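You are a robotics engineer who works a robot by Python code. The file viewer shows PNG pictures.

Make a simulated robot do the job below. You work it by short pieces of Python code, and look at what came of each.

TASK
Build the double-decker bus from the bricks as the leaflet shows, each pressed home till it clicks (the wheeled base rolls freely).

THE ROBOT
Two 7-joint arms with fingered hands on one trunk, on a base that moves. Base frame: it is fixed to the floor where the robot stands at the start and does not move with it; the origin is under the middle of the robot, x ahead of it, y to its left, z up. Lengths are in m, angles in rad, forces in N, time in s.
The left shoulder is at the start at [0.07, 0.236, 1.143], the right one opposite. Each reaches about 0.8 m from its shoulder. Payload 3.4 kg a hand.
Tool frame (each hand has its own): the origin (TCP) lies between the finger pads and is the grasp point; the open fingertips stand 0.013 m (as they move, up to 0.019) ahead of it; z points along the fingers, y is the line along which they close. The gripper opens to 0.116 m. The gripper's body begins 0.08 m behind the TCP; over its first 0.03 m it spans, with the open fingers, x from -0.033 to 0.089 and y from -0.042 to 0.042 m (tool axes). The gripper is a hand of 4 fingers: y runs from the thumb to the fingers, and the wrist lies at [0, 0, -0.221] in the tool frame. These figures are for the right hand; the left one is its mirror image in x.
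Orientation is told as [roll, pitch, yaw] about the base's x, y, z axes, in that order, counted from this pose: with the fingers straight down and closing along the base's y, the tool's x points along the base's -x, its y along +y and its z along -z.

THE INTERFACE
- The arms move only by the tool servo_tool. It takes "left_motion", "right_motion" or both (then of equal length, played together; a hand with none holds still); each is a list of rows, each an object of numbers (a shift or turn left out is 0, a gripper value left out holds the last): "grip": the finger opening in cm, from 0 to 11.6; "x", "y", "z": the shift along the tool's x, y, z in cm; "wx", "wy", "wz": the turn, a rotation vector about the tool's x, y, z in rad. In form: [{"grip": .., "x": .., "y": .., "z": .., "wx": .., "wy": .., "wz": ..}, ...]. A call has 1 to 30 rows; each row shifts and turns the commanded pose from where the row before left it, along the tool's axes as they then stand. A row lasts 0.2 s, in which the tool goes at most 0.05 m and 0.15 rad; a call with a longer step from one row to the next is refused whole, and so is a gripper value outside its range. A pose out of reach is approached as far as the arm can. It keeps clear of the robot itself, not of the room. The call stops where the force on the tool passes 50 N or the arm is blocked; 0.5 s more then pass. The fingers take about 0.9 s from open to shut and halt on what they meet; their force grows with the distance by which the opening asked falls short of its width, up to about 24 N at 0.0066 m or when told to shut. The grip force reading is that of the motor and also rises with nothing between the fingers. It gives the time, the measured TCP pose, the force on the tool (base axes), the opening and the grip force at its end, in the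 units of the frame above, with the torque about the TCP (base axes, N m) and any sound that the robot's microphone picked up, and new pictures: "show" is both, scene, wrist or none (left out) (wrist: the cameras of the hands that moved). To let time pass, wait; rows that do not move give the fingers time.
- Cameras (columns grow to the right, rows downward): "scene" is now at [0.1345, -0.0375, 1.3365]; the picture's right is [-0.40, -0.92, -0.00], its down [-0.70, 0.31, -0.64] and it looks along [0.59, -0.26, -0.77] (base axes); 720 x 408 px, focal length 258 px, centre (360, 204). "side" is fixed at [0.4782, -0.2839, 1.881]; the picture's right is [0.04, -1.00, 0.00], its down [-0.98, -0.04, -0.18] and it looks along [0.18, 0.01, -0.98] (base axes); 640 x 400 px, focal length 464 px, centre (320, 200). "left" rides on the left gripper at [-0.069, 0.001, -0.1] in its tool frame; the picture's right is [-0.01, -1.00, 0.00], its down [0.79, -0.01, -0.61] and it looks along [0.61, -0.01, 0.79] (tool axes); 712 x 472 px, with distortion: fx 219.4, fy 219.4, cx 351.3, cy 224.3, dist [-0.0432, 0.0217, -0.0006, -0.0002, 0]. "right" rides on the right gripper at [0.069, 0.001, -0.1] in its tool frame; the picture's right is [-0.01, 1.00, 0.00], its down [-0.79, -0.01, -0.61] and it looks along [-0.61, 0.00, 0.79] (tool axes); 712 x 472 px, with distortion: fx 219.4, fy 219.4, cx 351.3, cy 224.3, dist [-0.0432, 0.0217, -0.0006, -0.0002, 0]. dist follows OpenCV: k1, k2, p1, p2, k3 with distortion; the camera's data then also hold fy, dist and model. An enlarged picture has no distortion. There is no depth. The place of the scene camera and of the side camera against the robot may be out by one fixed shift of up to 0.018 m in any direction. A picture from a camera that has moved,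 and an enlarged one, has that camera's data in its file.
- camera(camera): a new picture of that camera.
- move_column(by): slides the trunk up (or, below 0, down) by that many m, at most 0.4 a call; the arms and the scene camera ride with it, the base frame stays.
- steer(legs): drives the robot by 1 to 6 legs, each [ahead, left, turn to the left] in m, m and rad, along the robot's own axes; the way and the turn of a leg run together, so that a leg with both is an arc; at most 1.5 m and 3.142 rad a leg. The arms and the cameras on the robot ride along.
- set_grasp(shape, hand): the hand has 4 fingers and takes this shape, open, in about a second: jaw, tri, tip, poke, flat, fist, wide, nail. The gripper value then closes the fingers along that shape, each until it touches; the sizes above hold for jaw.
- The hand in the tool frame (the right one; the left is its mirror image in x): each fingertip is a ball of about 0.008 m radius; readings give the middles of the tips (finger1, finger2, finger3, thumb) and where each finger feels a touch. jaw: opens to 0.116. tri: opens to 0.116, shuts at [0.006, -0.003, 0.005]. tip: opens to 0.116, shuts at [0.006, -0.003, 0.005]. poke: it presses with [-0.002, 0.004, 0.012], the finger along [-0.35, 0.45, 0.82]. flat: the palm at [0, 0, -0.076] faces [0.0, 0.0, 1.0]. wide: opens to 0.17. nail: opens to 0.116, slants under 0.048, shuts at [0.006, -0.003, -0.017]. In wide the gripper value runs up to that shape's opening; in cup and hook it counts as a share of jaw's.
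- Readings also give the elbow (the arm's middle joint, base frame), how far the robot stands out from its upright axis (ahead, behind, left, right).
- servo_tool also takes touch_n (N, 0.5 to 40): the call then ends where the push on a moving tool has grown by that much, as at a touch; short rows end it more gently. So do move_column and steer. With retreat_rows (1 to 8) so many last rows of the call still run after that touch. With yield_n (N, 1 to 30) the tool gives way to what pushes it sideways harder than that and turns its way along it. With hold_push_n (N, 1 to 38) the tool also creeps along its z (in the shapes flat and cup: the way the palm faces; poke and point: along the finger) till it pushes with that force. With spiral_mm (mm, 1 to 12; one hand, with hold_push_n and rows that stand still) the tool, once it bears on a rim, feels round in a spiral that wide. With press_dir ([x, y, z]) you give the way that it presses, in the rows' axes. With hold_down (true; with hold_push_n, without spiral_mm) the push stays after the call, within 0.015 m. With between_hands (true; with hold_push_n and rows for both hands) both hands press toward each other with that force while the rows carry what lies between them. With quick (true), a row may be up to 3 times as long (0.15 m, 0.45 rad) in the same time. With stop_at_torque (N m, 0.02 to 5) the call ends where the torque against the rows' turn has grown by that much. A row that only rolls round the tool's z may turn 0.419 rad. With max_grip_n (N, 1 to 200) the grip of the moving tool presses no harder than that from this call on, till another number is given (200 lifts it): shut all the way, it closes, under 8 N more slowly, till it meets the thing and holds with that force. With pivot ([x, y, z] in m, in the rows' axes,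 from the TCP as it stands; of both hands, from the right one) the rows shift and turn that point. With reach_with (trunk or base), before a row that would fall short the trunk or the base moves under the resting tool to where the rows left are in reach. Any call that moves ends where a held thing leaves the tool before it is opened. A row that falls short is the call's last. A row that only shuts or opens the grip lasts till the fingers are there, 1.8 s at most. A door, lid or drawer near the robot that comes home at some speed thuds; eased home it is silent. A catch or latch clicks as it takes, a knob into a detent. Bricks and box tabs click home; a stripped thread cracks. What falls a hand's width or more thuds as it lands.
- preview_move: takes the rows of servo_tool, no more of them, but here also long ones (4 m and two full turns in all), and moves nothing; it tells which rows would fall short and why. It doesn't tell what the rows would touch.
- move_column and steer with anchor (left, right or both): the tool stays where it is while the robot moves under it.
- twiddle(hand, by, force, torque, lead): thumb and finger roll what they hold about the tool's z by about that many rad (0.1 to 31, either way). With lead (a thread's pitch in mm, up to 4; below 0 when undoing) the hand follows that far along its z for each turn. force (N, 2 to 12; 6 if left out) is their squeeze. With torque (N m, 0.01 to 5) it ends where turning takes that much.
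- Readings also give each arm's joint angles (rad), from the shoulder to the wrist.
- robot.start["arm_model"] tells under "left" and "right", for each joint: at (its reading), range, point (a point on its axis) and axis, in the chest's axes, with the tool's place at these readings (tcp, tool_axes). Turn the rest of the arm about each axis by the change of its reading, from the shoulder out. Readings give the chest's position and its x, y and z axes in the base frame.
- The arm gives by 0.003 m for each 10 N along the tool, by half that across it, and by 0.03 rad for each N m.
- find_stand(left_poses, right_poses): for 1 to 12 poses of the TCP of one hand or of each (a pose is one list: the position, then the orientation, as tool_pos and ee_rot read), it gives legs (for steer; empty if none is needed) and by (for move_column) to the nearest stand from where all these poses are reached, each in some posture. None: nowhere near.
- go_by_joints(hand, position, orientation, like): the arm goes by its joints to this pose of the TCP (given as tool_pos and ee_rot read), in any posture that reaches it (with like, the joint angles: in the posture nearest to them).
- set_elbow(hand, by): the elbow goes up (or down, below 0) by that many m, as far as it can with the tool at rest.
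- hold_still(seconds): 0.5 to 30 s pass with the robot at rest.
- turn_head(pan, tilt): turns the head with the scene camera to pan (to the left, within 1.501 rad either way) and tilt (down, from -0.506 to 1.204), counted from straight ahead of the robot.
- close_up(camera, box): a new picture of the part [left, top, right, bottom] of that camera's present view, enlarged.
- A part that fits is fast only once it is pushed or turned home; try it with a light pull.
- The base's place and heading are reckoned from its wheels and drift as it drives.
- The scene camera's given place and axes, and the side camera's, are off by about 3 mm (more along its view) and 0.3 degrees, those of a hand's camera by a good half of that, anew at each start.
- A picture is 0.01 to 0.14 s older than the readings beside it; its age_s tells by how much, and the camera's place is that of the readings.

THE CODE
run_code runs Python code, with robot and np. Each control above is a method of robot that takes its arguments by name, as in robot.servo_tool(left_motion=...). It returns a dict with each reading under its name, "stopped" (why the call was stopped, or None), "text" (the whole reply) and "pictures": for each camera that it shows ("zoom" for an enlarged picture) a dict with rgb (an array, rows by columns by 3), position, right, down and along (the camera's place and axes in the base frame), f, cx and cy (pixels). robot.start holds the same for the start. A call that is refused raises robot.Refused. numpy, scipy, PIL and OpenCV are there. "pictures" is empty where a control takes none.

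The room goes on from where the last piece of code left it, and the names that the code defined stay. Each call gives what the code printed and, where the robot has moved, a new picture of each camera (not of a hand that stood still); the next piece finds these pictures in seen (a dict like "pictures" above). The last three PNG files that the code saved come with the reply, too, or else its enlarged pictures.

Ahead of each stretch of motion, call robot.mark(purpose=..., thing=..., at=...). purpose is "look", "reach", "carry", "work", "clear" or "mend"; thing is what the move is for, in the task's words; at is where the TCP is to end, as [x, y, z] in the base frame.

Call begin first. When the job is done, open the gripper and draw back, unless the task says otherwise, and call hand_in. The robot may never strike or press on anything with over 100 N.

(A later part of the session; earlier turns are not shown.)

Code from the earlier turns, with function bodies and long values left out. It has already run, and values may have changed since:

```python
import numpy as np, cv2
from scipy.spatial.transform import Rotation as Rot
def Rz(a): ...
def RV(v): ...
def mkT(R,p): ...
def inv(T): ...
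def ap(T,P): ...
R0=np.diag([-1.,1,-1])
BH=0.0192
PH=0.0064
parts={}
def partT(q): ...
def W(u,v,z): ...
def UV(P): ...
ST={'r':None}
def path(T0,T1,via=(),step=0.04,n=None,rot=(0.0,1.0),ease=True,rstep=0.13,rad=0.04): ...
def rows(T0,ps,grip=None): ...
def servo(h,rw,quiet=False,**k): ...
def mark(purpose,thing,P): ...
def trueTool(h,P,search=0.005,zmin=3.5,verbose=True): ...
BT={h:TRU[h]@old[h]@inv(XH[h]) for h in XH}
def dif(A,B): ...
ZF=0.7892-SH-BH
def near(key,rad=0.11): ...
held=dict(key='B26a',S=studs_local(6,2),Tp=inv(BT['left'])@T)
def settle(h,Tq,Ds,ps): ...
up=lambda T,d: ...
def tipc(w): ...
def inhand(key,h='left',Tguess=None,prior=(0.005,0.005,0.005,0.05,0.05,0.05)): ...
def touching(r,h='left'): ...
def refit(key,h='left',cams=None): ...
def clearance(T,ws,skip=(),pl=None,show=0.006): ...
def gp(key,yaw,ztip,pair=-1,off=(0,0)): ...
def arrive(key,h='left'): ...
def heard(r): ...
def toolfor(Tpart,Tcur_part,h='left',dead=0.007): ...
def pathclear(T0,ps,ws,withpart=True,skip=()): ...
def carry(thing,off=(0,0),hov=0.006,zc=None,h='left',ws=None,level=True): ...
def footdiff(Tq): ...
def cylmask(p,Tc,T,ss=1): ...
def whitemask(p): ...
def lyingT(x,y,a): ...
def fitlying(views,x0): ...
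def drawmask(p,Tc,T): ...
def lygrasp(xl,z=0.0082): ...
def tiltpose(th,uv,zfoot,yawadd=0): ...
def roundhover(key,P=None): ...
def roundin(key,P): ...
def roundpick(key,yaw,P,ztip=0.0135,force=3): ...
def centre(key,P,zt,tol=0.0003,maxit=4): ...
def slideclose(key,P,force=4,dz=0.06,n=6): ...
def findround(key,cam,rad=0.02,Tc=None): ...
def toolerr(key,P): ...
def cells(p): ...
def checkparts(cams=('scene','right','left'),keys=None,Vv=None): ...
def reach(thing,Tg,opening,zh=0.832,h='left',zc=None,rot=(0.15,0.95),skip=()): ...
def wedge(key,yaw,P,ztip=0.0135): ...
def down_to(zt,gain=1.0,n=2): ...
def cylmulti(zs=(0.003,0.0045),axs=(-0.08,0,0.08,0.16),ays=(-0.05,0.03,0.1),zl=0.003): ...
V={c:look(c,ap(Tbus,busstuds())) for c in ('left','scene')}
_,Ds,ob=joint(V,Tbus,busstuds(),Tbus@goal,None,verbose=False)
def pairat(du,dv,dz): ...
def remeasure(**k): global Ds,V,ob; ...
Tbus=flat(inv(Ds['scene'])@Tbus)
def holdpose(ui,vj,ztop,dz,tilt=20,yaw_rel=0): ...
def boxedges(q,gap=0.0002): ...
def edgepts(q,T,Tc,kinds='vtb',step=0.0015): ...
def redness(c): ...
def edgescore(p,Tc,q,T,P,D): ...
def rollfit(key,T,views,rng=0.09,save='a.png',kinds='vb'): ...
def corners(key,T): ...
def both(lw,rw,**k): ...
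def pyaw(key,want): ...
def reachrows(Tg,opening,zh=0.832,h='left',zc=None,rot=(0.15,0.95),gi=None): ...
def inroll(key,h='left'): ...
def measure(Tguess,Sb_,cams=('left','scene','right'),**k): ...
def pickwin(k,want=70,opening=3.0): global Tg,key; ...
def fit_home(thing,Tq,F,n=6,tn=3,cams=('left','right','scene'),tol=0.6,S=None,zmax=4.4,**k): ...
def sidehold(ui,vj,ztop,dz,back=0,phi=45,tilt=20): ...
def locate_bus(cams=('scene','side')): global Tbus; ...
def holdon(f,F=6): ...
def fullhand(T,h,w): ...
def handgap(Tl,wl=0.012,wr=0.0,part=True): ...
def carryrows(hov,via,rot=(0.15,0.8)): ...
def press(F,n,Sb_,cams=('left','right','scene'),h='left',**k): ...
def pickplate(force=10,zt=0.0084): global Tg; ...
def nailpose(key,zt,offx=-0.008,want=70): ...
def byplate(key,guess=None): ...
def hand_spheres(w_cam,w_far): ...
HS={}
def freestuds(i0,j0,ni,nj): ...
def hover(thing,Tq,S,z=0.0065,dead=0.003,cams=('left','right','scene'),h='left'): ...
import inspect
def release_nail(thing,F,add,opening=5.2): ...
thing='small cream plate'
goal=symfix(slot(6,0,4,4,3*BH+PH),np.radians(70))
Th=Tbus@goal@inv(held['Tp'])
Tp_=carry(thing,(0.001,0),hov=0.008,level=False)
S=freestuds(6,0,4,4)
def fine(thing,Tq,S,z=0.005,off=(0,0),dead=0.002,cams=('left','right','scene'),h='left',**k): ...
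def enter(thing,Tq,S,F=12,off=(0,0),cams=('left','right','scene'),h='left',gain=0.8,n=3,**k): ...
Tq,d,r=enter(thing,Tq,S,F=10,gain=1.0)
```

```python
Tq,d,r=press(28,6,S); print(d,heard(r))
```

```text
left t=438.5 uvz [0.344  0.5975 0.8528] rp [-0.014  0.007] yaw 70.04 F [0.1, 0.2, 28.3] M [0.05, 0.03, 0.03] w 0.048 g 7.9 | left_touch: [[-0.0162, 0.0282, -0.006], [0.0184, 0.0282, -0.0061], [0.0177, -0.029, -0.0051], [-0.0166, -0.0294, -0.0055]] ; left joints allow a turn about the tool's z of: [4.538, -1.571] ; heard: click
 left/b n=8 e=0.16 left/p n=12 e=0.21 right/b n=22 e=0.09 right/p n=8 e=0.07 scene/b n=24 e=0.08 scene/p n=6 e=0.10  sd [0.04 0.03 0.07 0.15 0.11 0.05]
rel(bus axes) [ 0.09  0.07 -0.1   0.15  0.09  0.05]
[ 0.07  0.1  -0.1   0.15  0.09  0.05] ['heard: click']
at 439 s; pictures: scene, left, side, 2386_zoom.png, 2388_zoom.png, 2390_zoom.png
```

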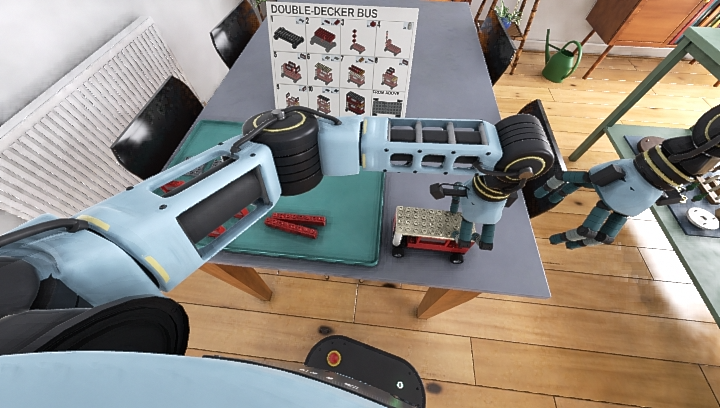

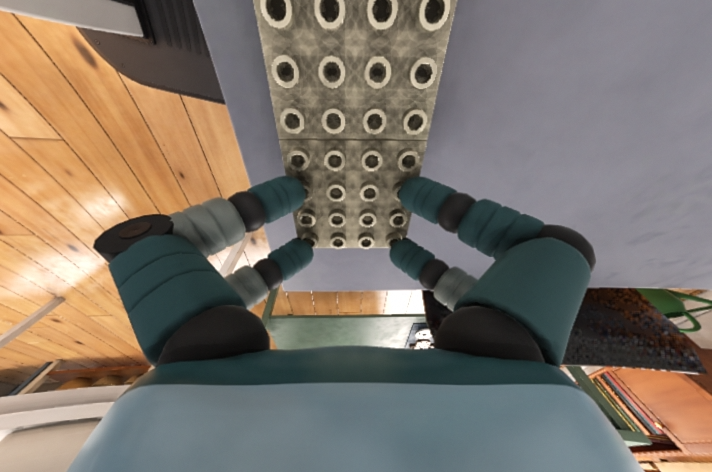

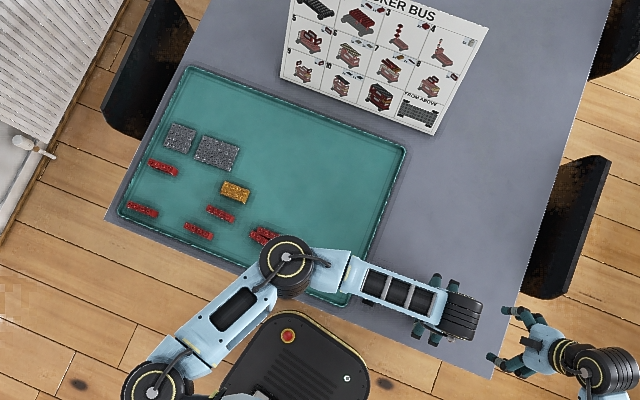

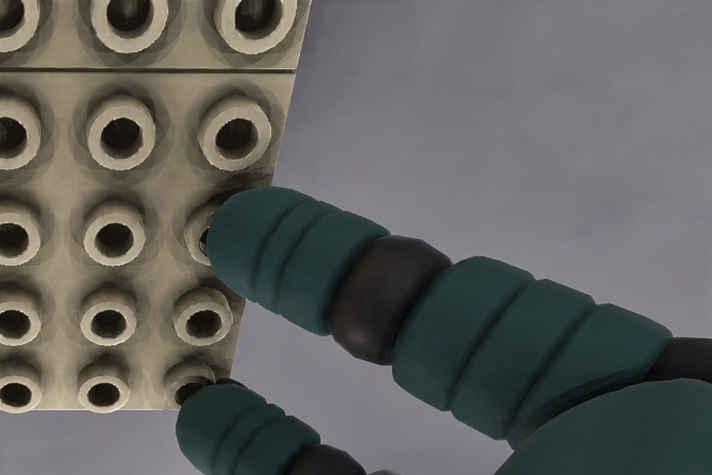

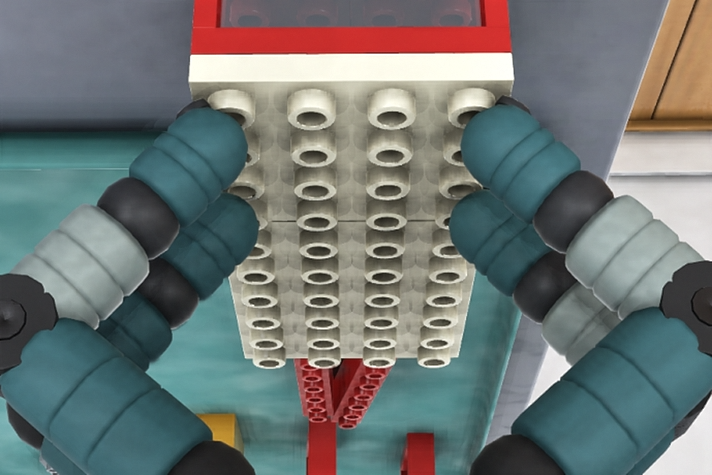

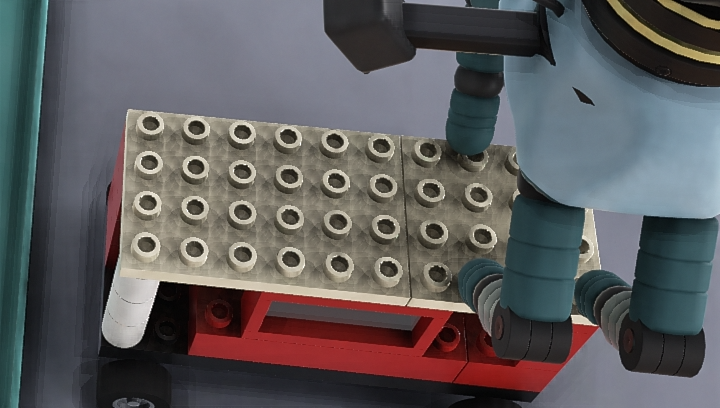

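```python
release_nail(thing,28.3,('C44',6,0,4,4,3*BH,3*BH+PH))
for k in ('La','Lb','Y24'): print(k,parts[k],UV([parts[k]['x'],parts[k]['y'],parts[k]['z']]),np.degrees(parts[k]['a']))
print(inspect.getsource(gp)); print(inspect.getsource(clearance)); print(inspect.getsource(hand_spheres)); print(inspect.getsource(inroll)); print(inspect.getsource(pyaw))
```

```text
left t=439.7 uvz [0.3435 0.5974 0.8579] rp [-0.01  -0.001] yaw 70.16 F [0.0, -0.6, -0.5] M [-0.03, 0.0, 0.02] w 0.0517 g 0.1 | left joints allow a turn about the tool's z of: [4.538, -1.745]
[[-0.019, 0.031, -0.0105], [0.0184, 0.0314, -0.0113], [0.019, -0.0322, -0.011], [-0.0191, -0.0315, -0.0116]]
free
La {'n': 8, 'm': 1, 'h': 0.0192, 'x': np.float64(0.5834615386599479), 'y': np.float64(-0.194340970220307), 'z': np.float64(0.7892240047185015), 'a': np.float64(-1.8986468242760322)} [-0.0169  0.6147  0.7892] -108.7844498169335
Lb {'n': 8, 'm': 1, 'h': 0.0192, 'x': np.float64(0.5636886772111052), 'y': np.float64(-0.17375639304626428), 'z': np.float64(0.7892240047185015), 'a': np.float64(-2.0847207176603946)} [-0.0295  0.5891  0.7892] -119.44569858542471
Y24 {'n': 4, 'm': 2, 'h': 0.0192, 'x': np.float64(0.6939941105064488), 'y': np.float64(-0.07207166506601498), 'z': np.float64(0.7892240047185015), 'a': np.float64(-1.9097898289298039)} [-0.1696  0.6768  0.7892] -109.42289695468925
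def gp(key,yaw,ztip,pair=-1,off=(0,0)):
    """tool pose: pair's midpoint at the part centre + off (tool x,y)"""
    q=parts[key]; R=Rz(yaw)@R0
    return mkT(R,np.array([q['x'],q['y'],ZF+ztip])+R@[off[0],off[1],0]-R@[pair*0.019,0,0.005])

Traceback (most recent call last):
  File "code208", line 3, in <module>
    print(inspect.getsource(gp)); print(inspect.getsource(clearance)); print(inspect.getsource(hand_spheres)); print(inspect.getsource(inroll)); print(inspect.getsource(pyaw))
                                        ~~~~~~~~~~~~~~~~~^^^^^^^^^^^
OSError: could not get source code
at 440 s; pictures: scene, left, side
```

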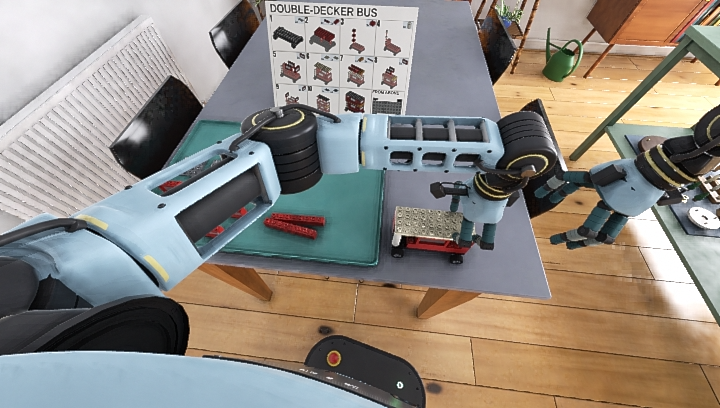

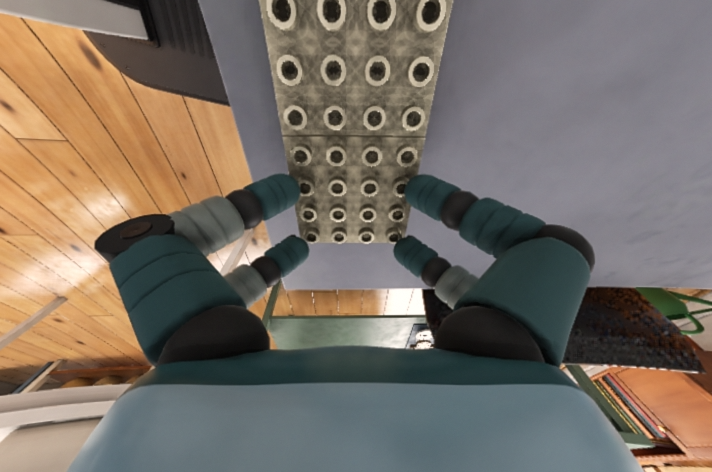

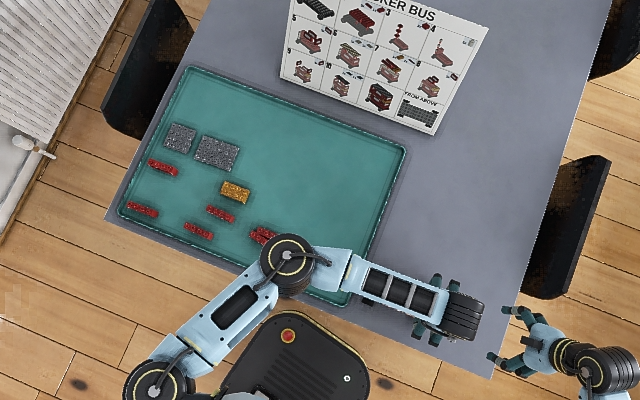

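```python
HS['jaw']=True
key='La'; thing='long red brick'
yw=pyaw(key,np.radians(70)); print(np.degrees(yw))
for w in (0.020,0.022,0.024,0.026):
  for oy in (0,0.001,-0.001):
    Tg=gp(key,yw,0.0145,pair=-1,off=(0.055,oy))
    print(w,oy,UV(Tg[:3,3]),clearance(Tg,[(w,w)],skip=[]))
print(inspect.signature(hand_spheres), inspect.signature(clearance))
HS['jaw']=False
```

```text
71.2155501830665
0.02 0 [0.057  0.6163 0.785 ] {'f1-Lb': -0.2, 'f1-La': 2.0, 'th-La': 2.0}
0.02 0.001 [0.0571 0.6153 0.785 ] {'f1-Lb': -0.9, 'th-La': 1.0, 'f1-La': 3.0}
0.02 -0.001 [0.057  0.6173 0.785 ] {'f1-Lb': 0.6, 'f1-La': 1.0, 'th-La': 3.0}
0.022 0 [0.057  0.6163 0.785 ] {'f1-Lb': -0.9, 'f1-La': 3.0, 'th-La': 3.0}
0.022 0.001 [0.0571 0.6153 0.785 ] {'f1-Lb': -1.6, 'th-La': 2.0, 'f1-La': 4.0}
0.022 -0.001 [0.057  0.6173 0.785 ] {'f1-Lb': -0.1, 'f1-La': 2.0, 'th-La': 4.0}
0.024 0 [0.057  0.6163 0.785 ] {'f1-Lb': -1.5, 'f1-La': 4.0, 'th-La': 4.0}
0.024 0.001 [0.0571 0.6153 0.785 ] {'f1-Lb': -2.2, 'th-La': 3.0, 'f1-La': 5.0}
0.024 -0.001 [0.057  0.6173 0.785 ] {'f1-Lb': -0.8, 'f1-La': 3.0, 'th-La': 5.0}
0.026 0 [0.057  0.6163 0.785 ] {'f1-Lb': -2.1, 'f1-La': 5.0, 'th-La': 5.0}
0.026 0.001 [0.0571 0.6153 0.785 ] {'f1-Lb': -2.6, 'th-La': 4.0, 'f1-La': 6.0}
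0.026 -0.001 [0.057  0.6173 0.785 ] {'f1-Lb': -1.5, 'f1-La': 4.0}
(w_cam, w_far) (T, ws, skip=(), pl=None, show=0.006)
at 440 s; pictures: none, as the robot has not moved
```

```python
HS['jaw']=True
hs=hand_spheres(0.02,0.02)
try:
    for x in hs: print(x if not hasattr(x,'round') else x.round(4))
except Exception as e: print(hs)
q=parts['La']; ax=Rz(yw)@R0@[1,0,0]
for lx in (0.055,0.058):
 for dy in (0,10,15,-10):
  for zt in (0.0145,0.016):
    R=Rz(yw+np.radians(dy))@R0
    T=mkT(R,np.array([q['x'],q['y'],ZF+zt])+ax*lx-R@[-0.019,0,0.005])
    print(lx,dy,zt,clearance(T,[(0.022,0.022)],skip=[]))
HS['jaw']=False
```

```text
f1
th
f2
f3
0.055 0 0.0145 {'f1-Lb': -0.9, 'f1-La': 3.0, 'th-La': 3.0}
0.055 0 0.016 {'f1-Lb': -0.1, 'f1-La': 3.0, 'th-La': 3.0}
0.055 10 0.0145 {'f1-Lb': 2.0, 'f1-La': 2.7, 'th-La': 2.7}
0.055 10 0.016 {'f1-Lb': 2.6, 'f1-La': 2.7, 'th-La': 2.7}
0.055 15 0.0145 {'f1-La': 2.4, 'th-La': 2.4, 'f1-Lb': 3.9}
0.055 15 0.016 {'f1-La': 2.4, 'th-La': 2.4, 'f1-Lb': 4.3}
0.055 -10 0.0145 {'f1-Lb': -1.7, 'f1-La': 2.7, 'th-La': 2.7}
0.055 -10 0.016 {'f1-Lb': -0.9, 'f1-La': 2.7, 'th-La': 2.7}
0.058 0 0.0145 {'f1-Lb': 1.0, 'f1-La': 3.0, 'th-La': 3.0}
0.058 0 0.016 {'f1-Lb': 1.6, 'f1-La': 3.0, 'th-La': 3.0}
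0.058 10 0.0145 {'f1-La': 2.7, 'th-La': 2.7, 'f1-Lb': 4.5}
0.058 10 0.016 {'f1-La': 2.7, 'th-La': 2.7, 'f1-Lb': 4.9}
0.058 15 0.0145 {'f1-La': 2.4, 'th-La': 2.4}
0.058 15 0.016 {'f1-La': 2.4, 'th-La': 2.4}
0.058 -10 0.0145 {'f1-Lb': -1.1, 'f1-La': 2.7, 'th-La': 2.7}
0.058 -10 0.016 {'f1-Lb': -0.3, 'f1-La': 2.7, 'th-La': 2.7}
at 440 s; pictures: none, as the robot has not moved
```

```python
def endpose(key,lx=0.056,dy=8,zt=0.0155):
    q=parts[key]; yw=pyaw(key,np.radians(70)); ax=Rz(yw)@R0@[1,0,0]; R=Rz(yw+np.radians(dy))@R0
    return mkT(R,np.array([q['x'],q['y'],ZF+zt])+ax*lx-R@[-0.019,0,0.005])
Tg=endpose('La')
lw,T1,c=reachrows(Tg,5.2,zh=0.84)
lw=[{k:v for k,v in x.items() if k!='grip'} for x in lw]; assert c>0.001
mark('reach',thing,Tg[:3,3])
r=servo('left',lw); BT['left']=T1; assert not r['stopped']
ST['r']=robot.set_grasp(shape='jaw',hand='left'); print(ST['r']['left_fingertips'],ST['r']['left_gripper_width'])
print(arrive(key)); refit('Lb')
```

```text
path 10 [(np.float64(22.0), '@C44', 0, 6), (np.float64(22.4), '@C46', 0, 6)]
left t=442.9 uvz [0.055  0.6155 0.8408] rp [-0.001 -0.001] yaw 79.33 F [-0.6, 0.1, -0.5] M [-0.01, 0.02, -0.02] w 0.0518 g 0.1 | left joints allow a turn about the tool's z of: [4.363, -1.571]
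[[-0.0192, 0.0665, 0.0048], [0.0199, 0.0657, 0.0052], [0.0193, -0.0648, 0.0054], [-0.019, -0.064, 0.0046]] 0.1142
left pnp [-0.0004 -0.0004 -0.0004  0.0033  0.0002  0.0016] 9 0.164
arrive [-1.    3.3  -0.8  -0.14 -0.15 -0.22]
refit La 5 0.09 [ 0.   -0.01  0.08  0.   -0.01  0.03]
bus scene 40 0.05 peak 28.6/25.8 [0.2905 0.5968 0.7971] [ 0.62  0.07  0.16  0.04 -0.04 -0.13]
bus side 40 0.04 peak 25.7/23.2 [0.2905 0.5967 0.7971] [ 0.62 -0.04  0.2   0.02 -0.02 -0.12]
True
refit Lb 4 0.07 [-0.   -0.02  0.1   0.   -0.01  0.06]
at 444 s; pictures: scene, left, side, 2404_zoom.png, 2406_zoom.png, 2408_zoom.png
```

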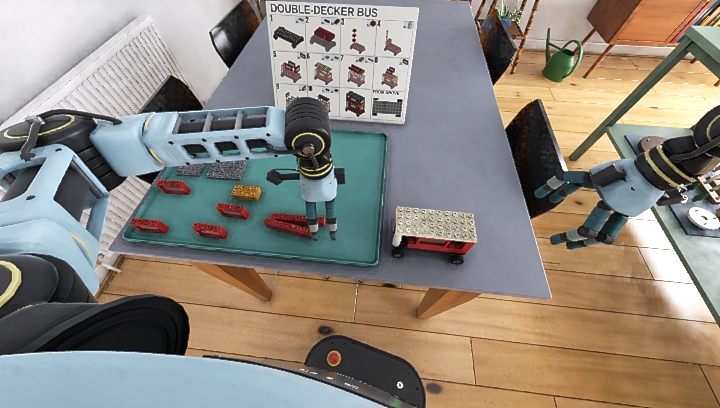

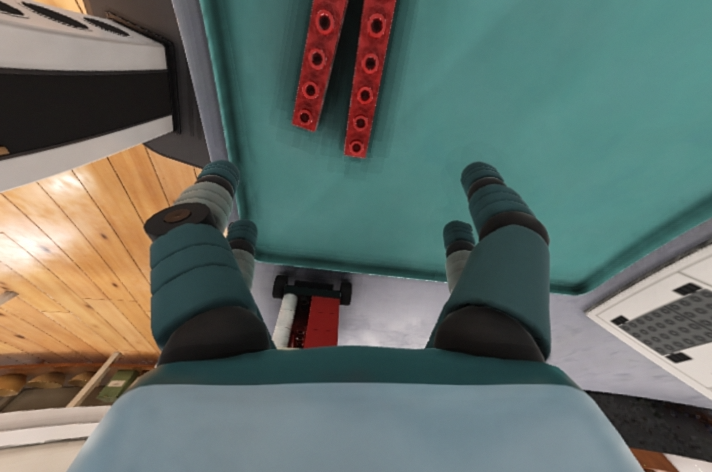

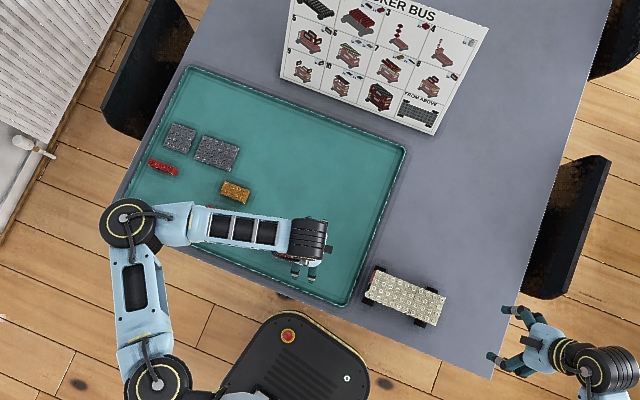

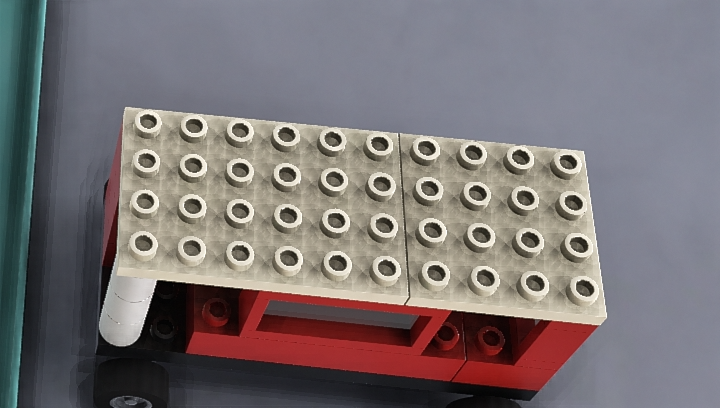

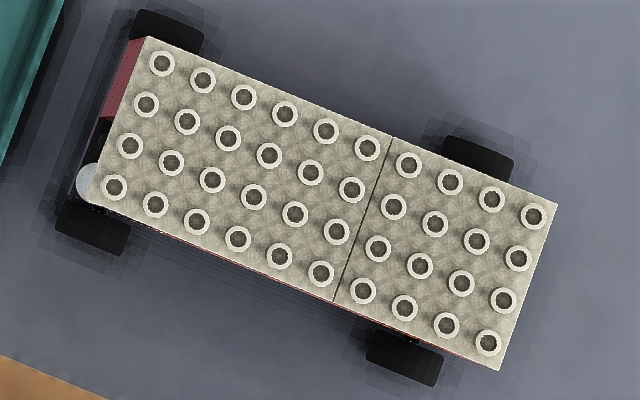

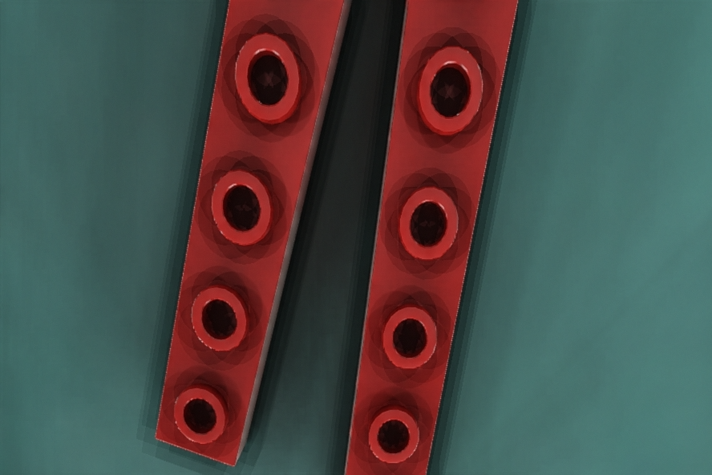

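```python
Tg=endpose('La')
ps=path(BT['left'],up(Tg,0.017),n=5)
r=servo('left',rows(BT['left'],ps,{0:2.3})); BT['left']=ps[-1]
print(r['left_fingertips'])
T=trueTool('left',near(key,0.09),search=0.004,verbose=True); print(dif(ps[-1],T)); BT['left']=T
```

```text
left t=445.4 uvz [0.0586 0.6233 0.8032] rp [-0.001  0.002] yaw 79.33 F [-0.2, 0.3, -0.8] M [-0.06, 0.01, -0.04] w 0.0259 g 3.7 | left joints allow a turn about the tool's z of: [4.538, -1.571]
[[-0.0196, 0.0232, 0.0045], [0.0191, 0.023, 0.0054], [0.0193, -0.0224, 0.0053], [-0.0187, -0.0209, 0.0057]]
left pnp [-0.0015  0.0003  0.0012  0.0039 -0.0002  0.0006] 6 0.16
[ 1.95 -2.11 -0.91  0.01 -0.16 -0.18]
at 445 s; pictures: scene, left, side, 2413_zoom.png, 2414_zoom.png, 2415_zoom.png
```

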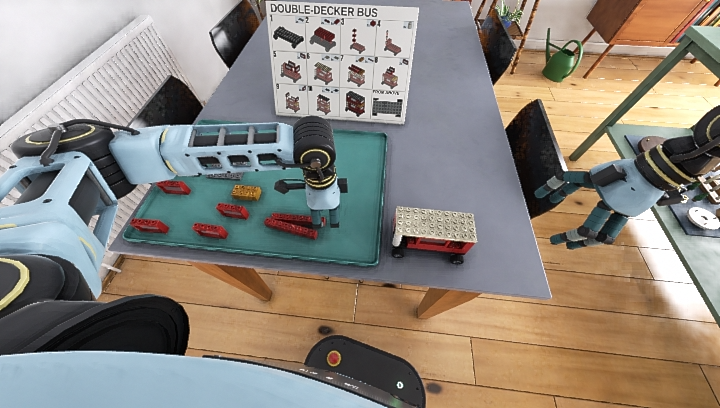

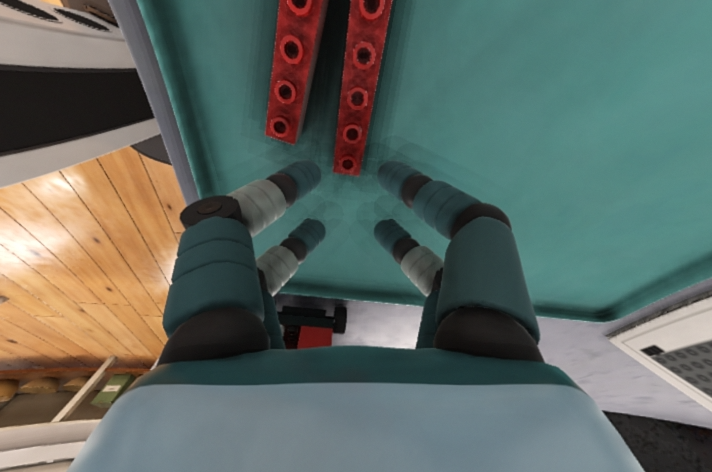

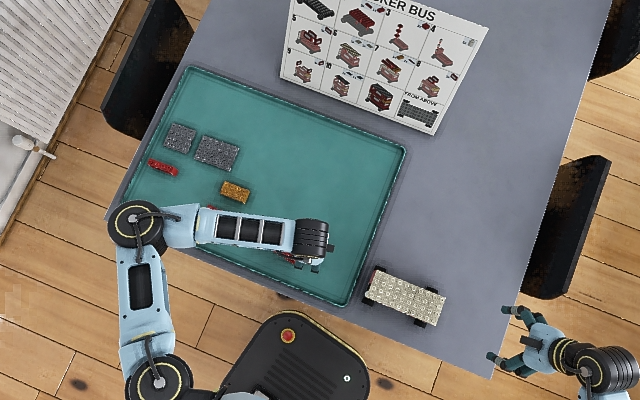

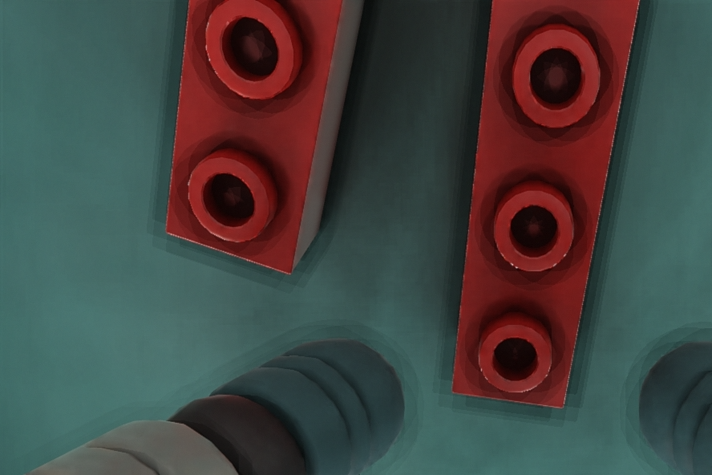

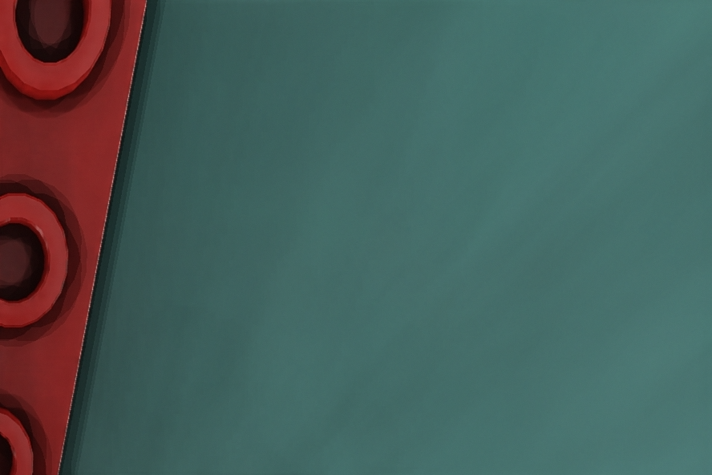

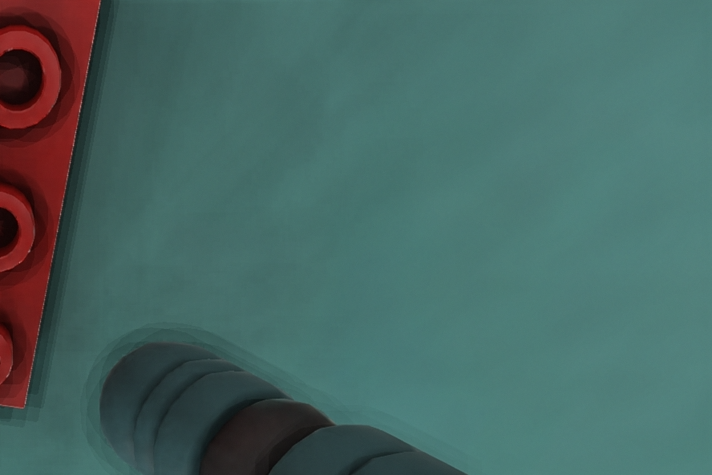

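```python
ps=[up(Tg,0.013),up(Tg,0.007),up(Tg,0.0)]
r=servo('left',rows(BT['left'],ps),max_grip_n=12); BT['left']=ps[-1]
print(r['left_fingertips'])
T=trueTool('left',near(key,0.09),search=0.004,verbose=True); print(dif(ps[-1],T)); BT['left']=T
```

```text
left t=446.6 uvz [0.0559 0.6194 0.7847] rp [0.002 0.001] yaw 78.92 F [0.1, -0.3, 0.6] M [0.03, 0.01, -0.01] w 0.0217 g 0.0 | left joints allow a turn about the tool's z of: [4.538, -1.571]
[[-0.0191, 0.0196, 0.0042], [0.0196, 0.0199, 0.0052], [0.0192, -0.0193, 0.0048], [-0.0184, -0.0186, 0.005]]
left pnp [-0.0027 -0.0008  0.0012  0.0064  0.0001  0.0002] 6 0.168
[-0.58  0.45  0.87 -0.23 -0.3   0.35]
at 447 s; pictures: scene, left, side, 2419_zoom.png, 2420_zoom.png, 2421_zoom.png
```

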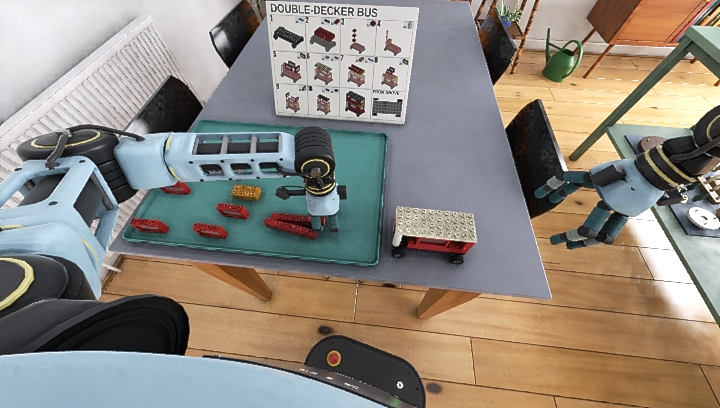

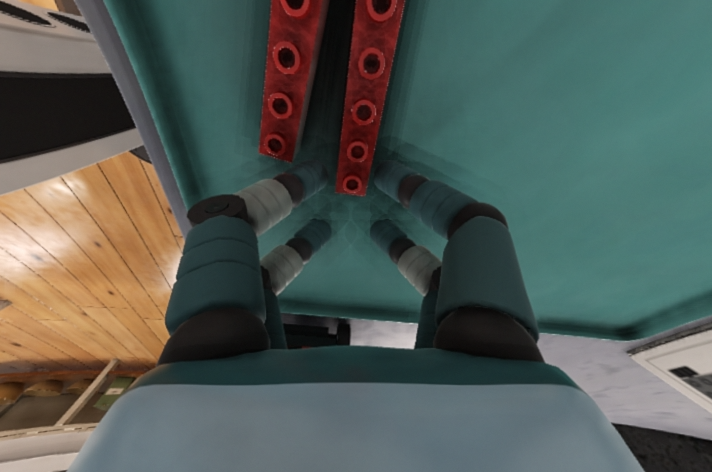

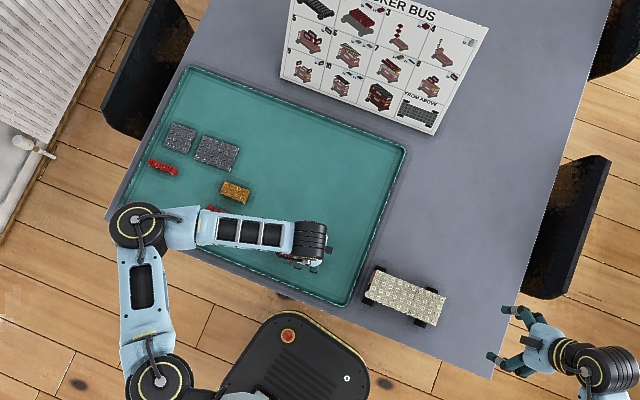

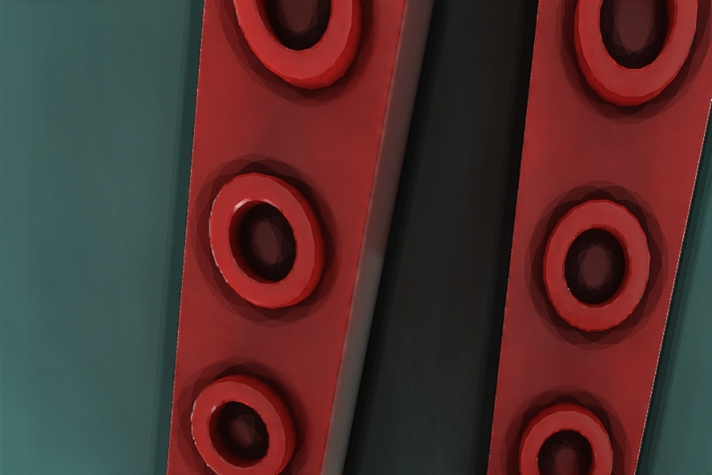

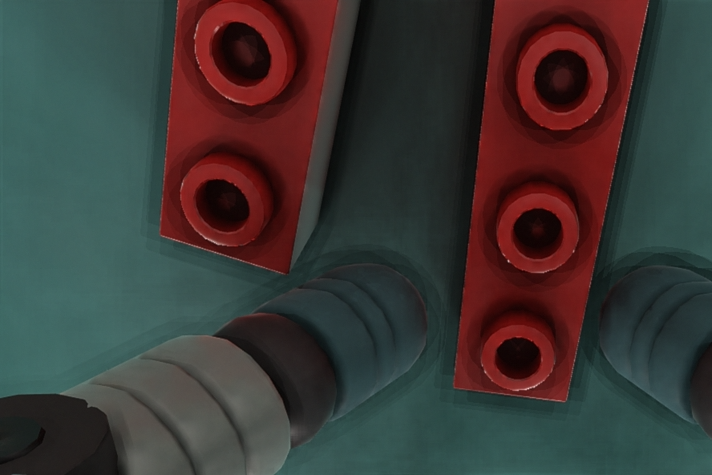

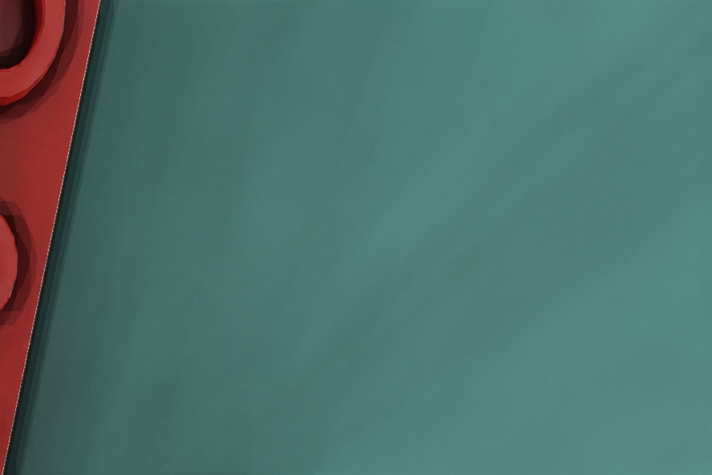

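```python
r=servo('left',[dict(grip=0),{},{}],max_grip_n=10)
print(r['left_fingertips'])
q=parts[key]; T0=partT(q)
inhand(key,prior=(0.003,0.003,0.001,0.01,0.01,0.08)); print(held['Tp'][:3,3]*1000)
if r['left_grasp_force']>3 and touching(r,'left'):
    pin=ap(BT['left'],np.array([[-0.019,0,0.005]]))[0]; dv=W(0,0.022,0)-W(0,0,0)
    def stepT(s): return mkT(np.eye(3),pin+dv*s)@mkT(Rz(np.radians(-6)*s),[0,0,0])@mkT(np.eye(3),-pin)@BT['left']
    ps=[stepT(s) for s in (0.2,0.5,0.8,1.0)]
    mark('work',thing,ps[-1][:3,3])
    r=servo('left',rows(BT['left'],ps)); BT['left']=ps[-1]
    inhand(key,Tguess=BT['left']@held['Tp'],prior=(0.003,0.003,0.001,0.01,0.01,0.08)); print(held['Tp'][:3,3]*1000)
```

```text
left t=448.0 uvz [0.0559 0.6196 0.7847] rp [0.002 0.001] yaw 78.92 F [0.0, -0.3, -0.2] M [0.03, -0.01, 0.04] w 0.0063 g 10.2 | left_touch: [[-0.0183, 0.0091, 0.0048], -, -, [-0.0196, -0.0068, 0.0036]] ; left joints allow a turn about the tool's z of: [4.538, -1.571]
[[-0.0192, 0.0138, 0.0049], [0.019, 0.0072, 0.0044], [0.0191, -0.0035, 0.0032], [-0.0186, -0.0118, 0.0038]]
inhand 4 0.06 [ 0.14 -2.68  0.32  0.   -0.4   1.18]
[-74.1626  -5.1001  -4.0407]
left t=449.3 uvz [0.0554 0.6409 0.7841] rp [0.002 0.002] yaw 73.02 F [-0.6, -0.7, -0.1] M [0.03, 0.01, -0.03] w 0.0073 g 10.1 | left_touch: [[-0.0181, 0.0093, 0.0034], -, -, [-0.0192, -0.0068, 0.0046]] ; left joints allow a turn about the tool's z of: [4.363, -1.745]
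inhand 4 0.07 [ 0.07 -0.89  0.23  0.   -0.02  0.75]
[-74.1938  -4.2061  -4.2695]
at 449 s; pictures: scene, left, side, 2426_zoom.png, 2429_zoom.png, 2430_zoom.png
```

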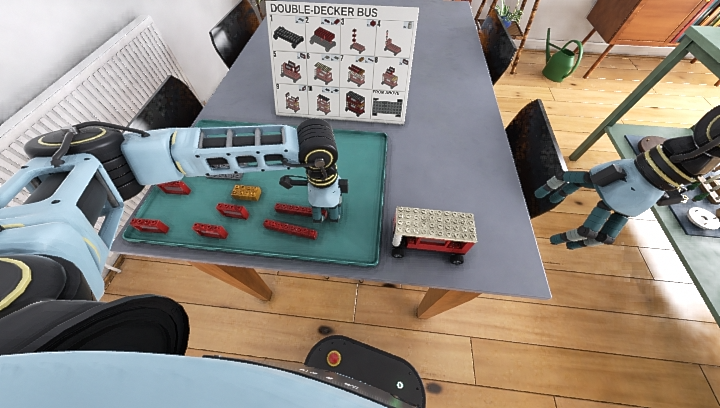

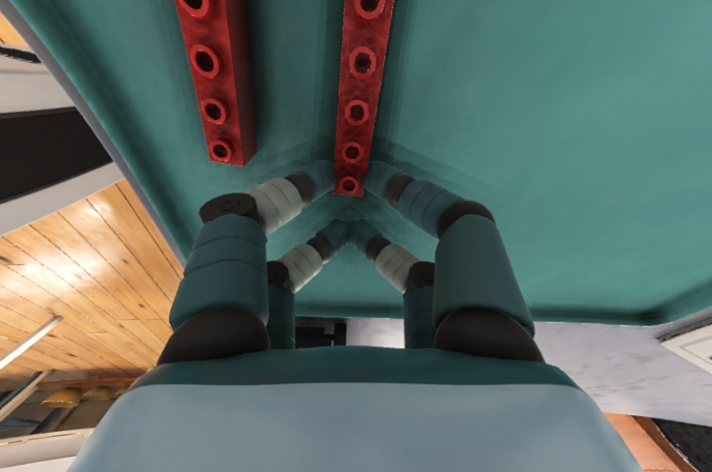

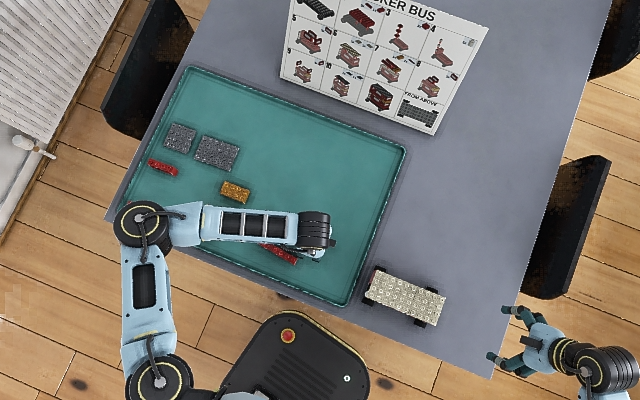

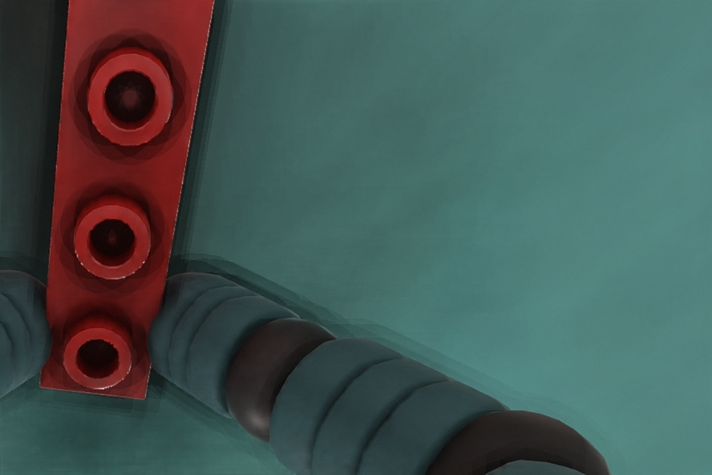

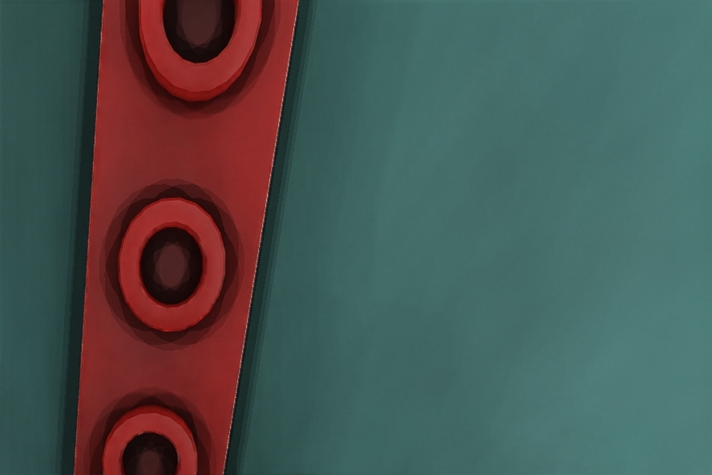

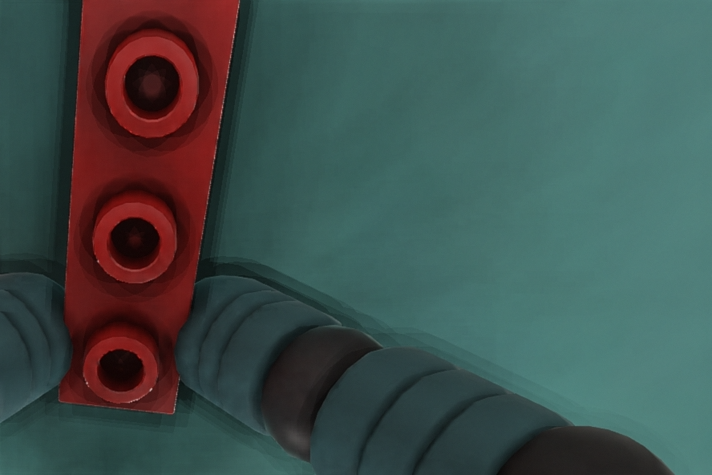

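```python
Tn=BT['left']@held['Tp']; q=parts['La']
q['x'],q['y']=Tn[0,3],Tn[1,3]; q['a']=np.arctan2(Tn[1,0],Tn[0,0]); print(UV(Tn[:3,3]),np.degrees(q['a']))
mark('reach',thing,Tn[:3,3])
r=servo('left',[dict(grip=3.0)]); print(r['left_fingertips'])
refit('La')
Tg=gp(key,pyaw(key,np.radians(70)),0.0148,pair=0)
print(clearance(Tg,[(0.03,0.03)],skip=[]))
ps=path(BT['left'],Tg,n=6)
print(pathclear(BT['left'],ps,(0.029,0.029),withpart=False))
print(dif(BT['left'],Tg))
```

```text
[-0.0168  0.639   0.7898] -112.8197027317473
left t=450.4 uvz [0.0553 0.641  0.7841] rp [0.    0.002] yaw 73.02 F [1.3, -0.1, -0.6] M [0.0, -0.04, 0.03] w 0.0301 g 0.0 | left joints allow a turn about the tool's z of: [4.363, -1.745]
[[-0.0184, 0.0224, 0.0052], [0.0191, 0.0215, 0.0046], [0.0192, -0.0218, 0.005], [-0.0196, -0.0241, 0.0044]]
refit La 4 0.11 [ 0.06  0.77  0.67 -0.   -0.02 -0.08]
{}
(np.float64(0.0038584375315511427), 'La', 2, 6)
[-74.04  -4.99   0.2    0.24   0.29   5.8 ]
at 450 s; pictures: scene, left, side, 2434_zoom.png, 2435_zoom.png
```

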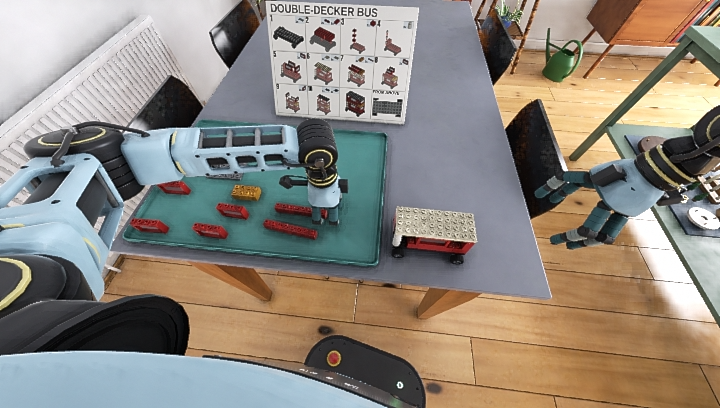

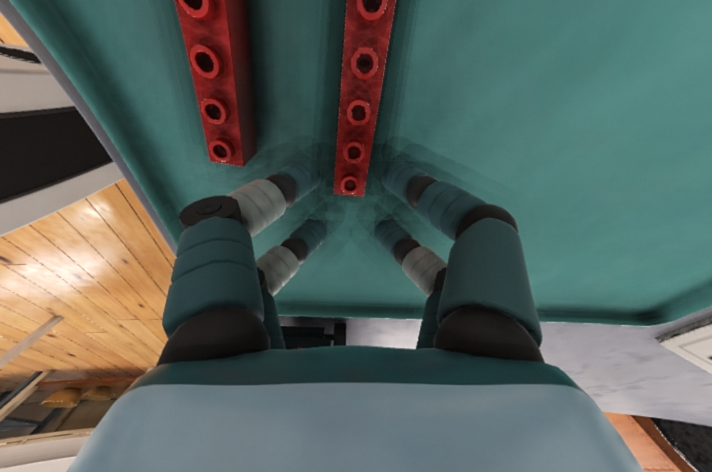

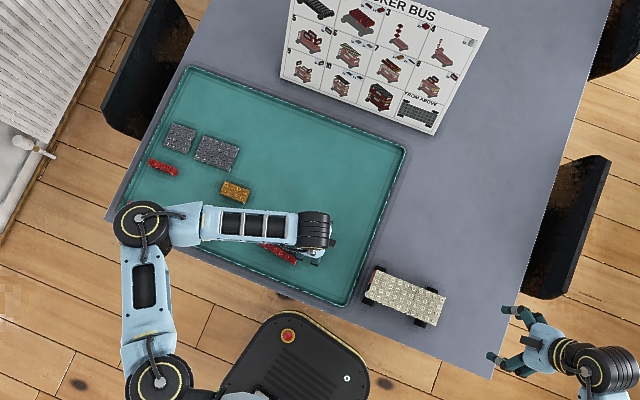

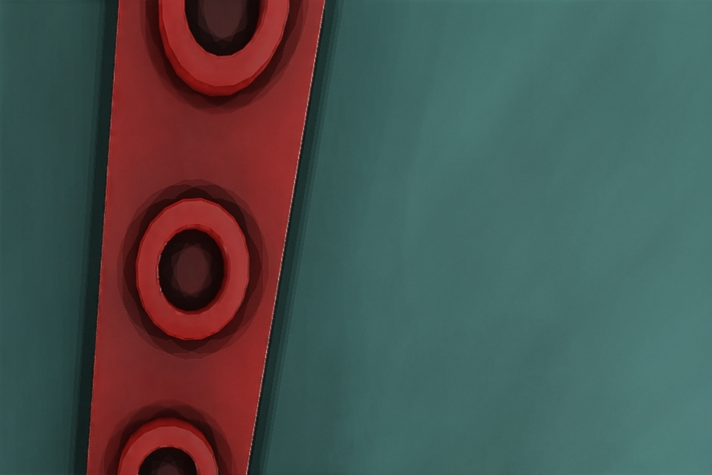

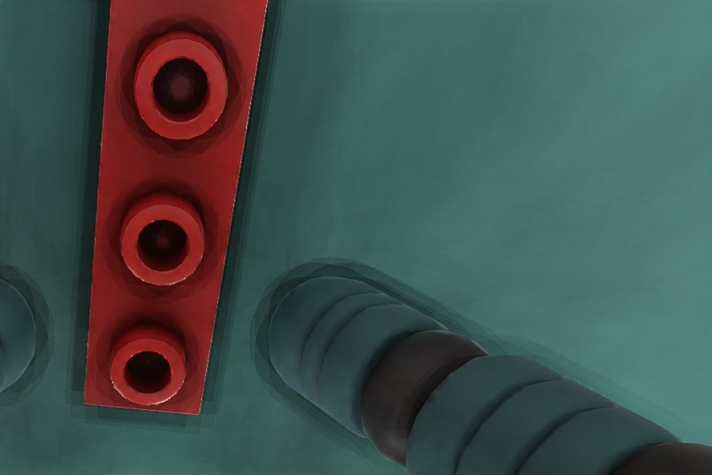

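```python
p0=BT['left'][:3,3]
def mix(sp,sr):
    rv=Rot.from_matrix(Tg[:3,:3]@BT['left'][:3,:3].T).as_rotvec()
    ax=Tg[:3,0]; d=Tg[:3,3]-p0; da=ax*(d@ax)
    return mkT(RV(rv*sr)@BT['left'][:3,:3],p0+da*sp+(d-da)*sr)
ps=[mix(a,b) for a,b in ((0.1,0.6),(0.3,1),(0.55,1),(0.8,1),(1,1))]
print(pathclear(BT['left'],ps,(0.029,0.029),withpart=False))
r=servo('left',rows(BT['left'],ps)); BT['left']=Tg
T=trueTool('left',near(key,0.09),search=0.004,verbose=True); print(dif(Tg,T)); BT['left']=T
```

```text
(np.float64(0.005955386594420978), 'La', 0, 5)
left t=451.9 uvz [-0.0193  0.64    0.7843] rp [-0.007  0.01 ] yaw 67.01 F [0.2, -1.0, 0.2] M [-0.03, 0.01, 0.0] w 0.0301 g 0.1 | left joints allow a turn about the tool's z of: [4.014, -1.92]
left pnp [-0.0024 -0.0016 -0.0042 -0.0547 -0.0072 -0.0048] 11 0.854
[1.69 0.8  3.73 1.93 3.2  0.31]
at 452 s; pictures: scene, left, side, 2439_zoom.png, 2440_zoom.png
```

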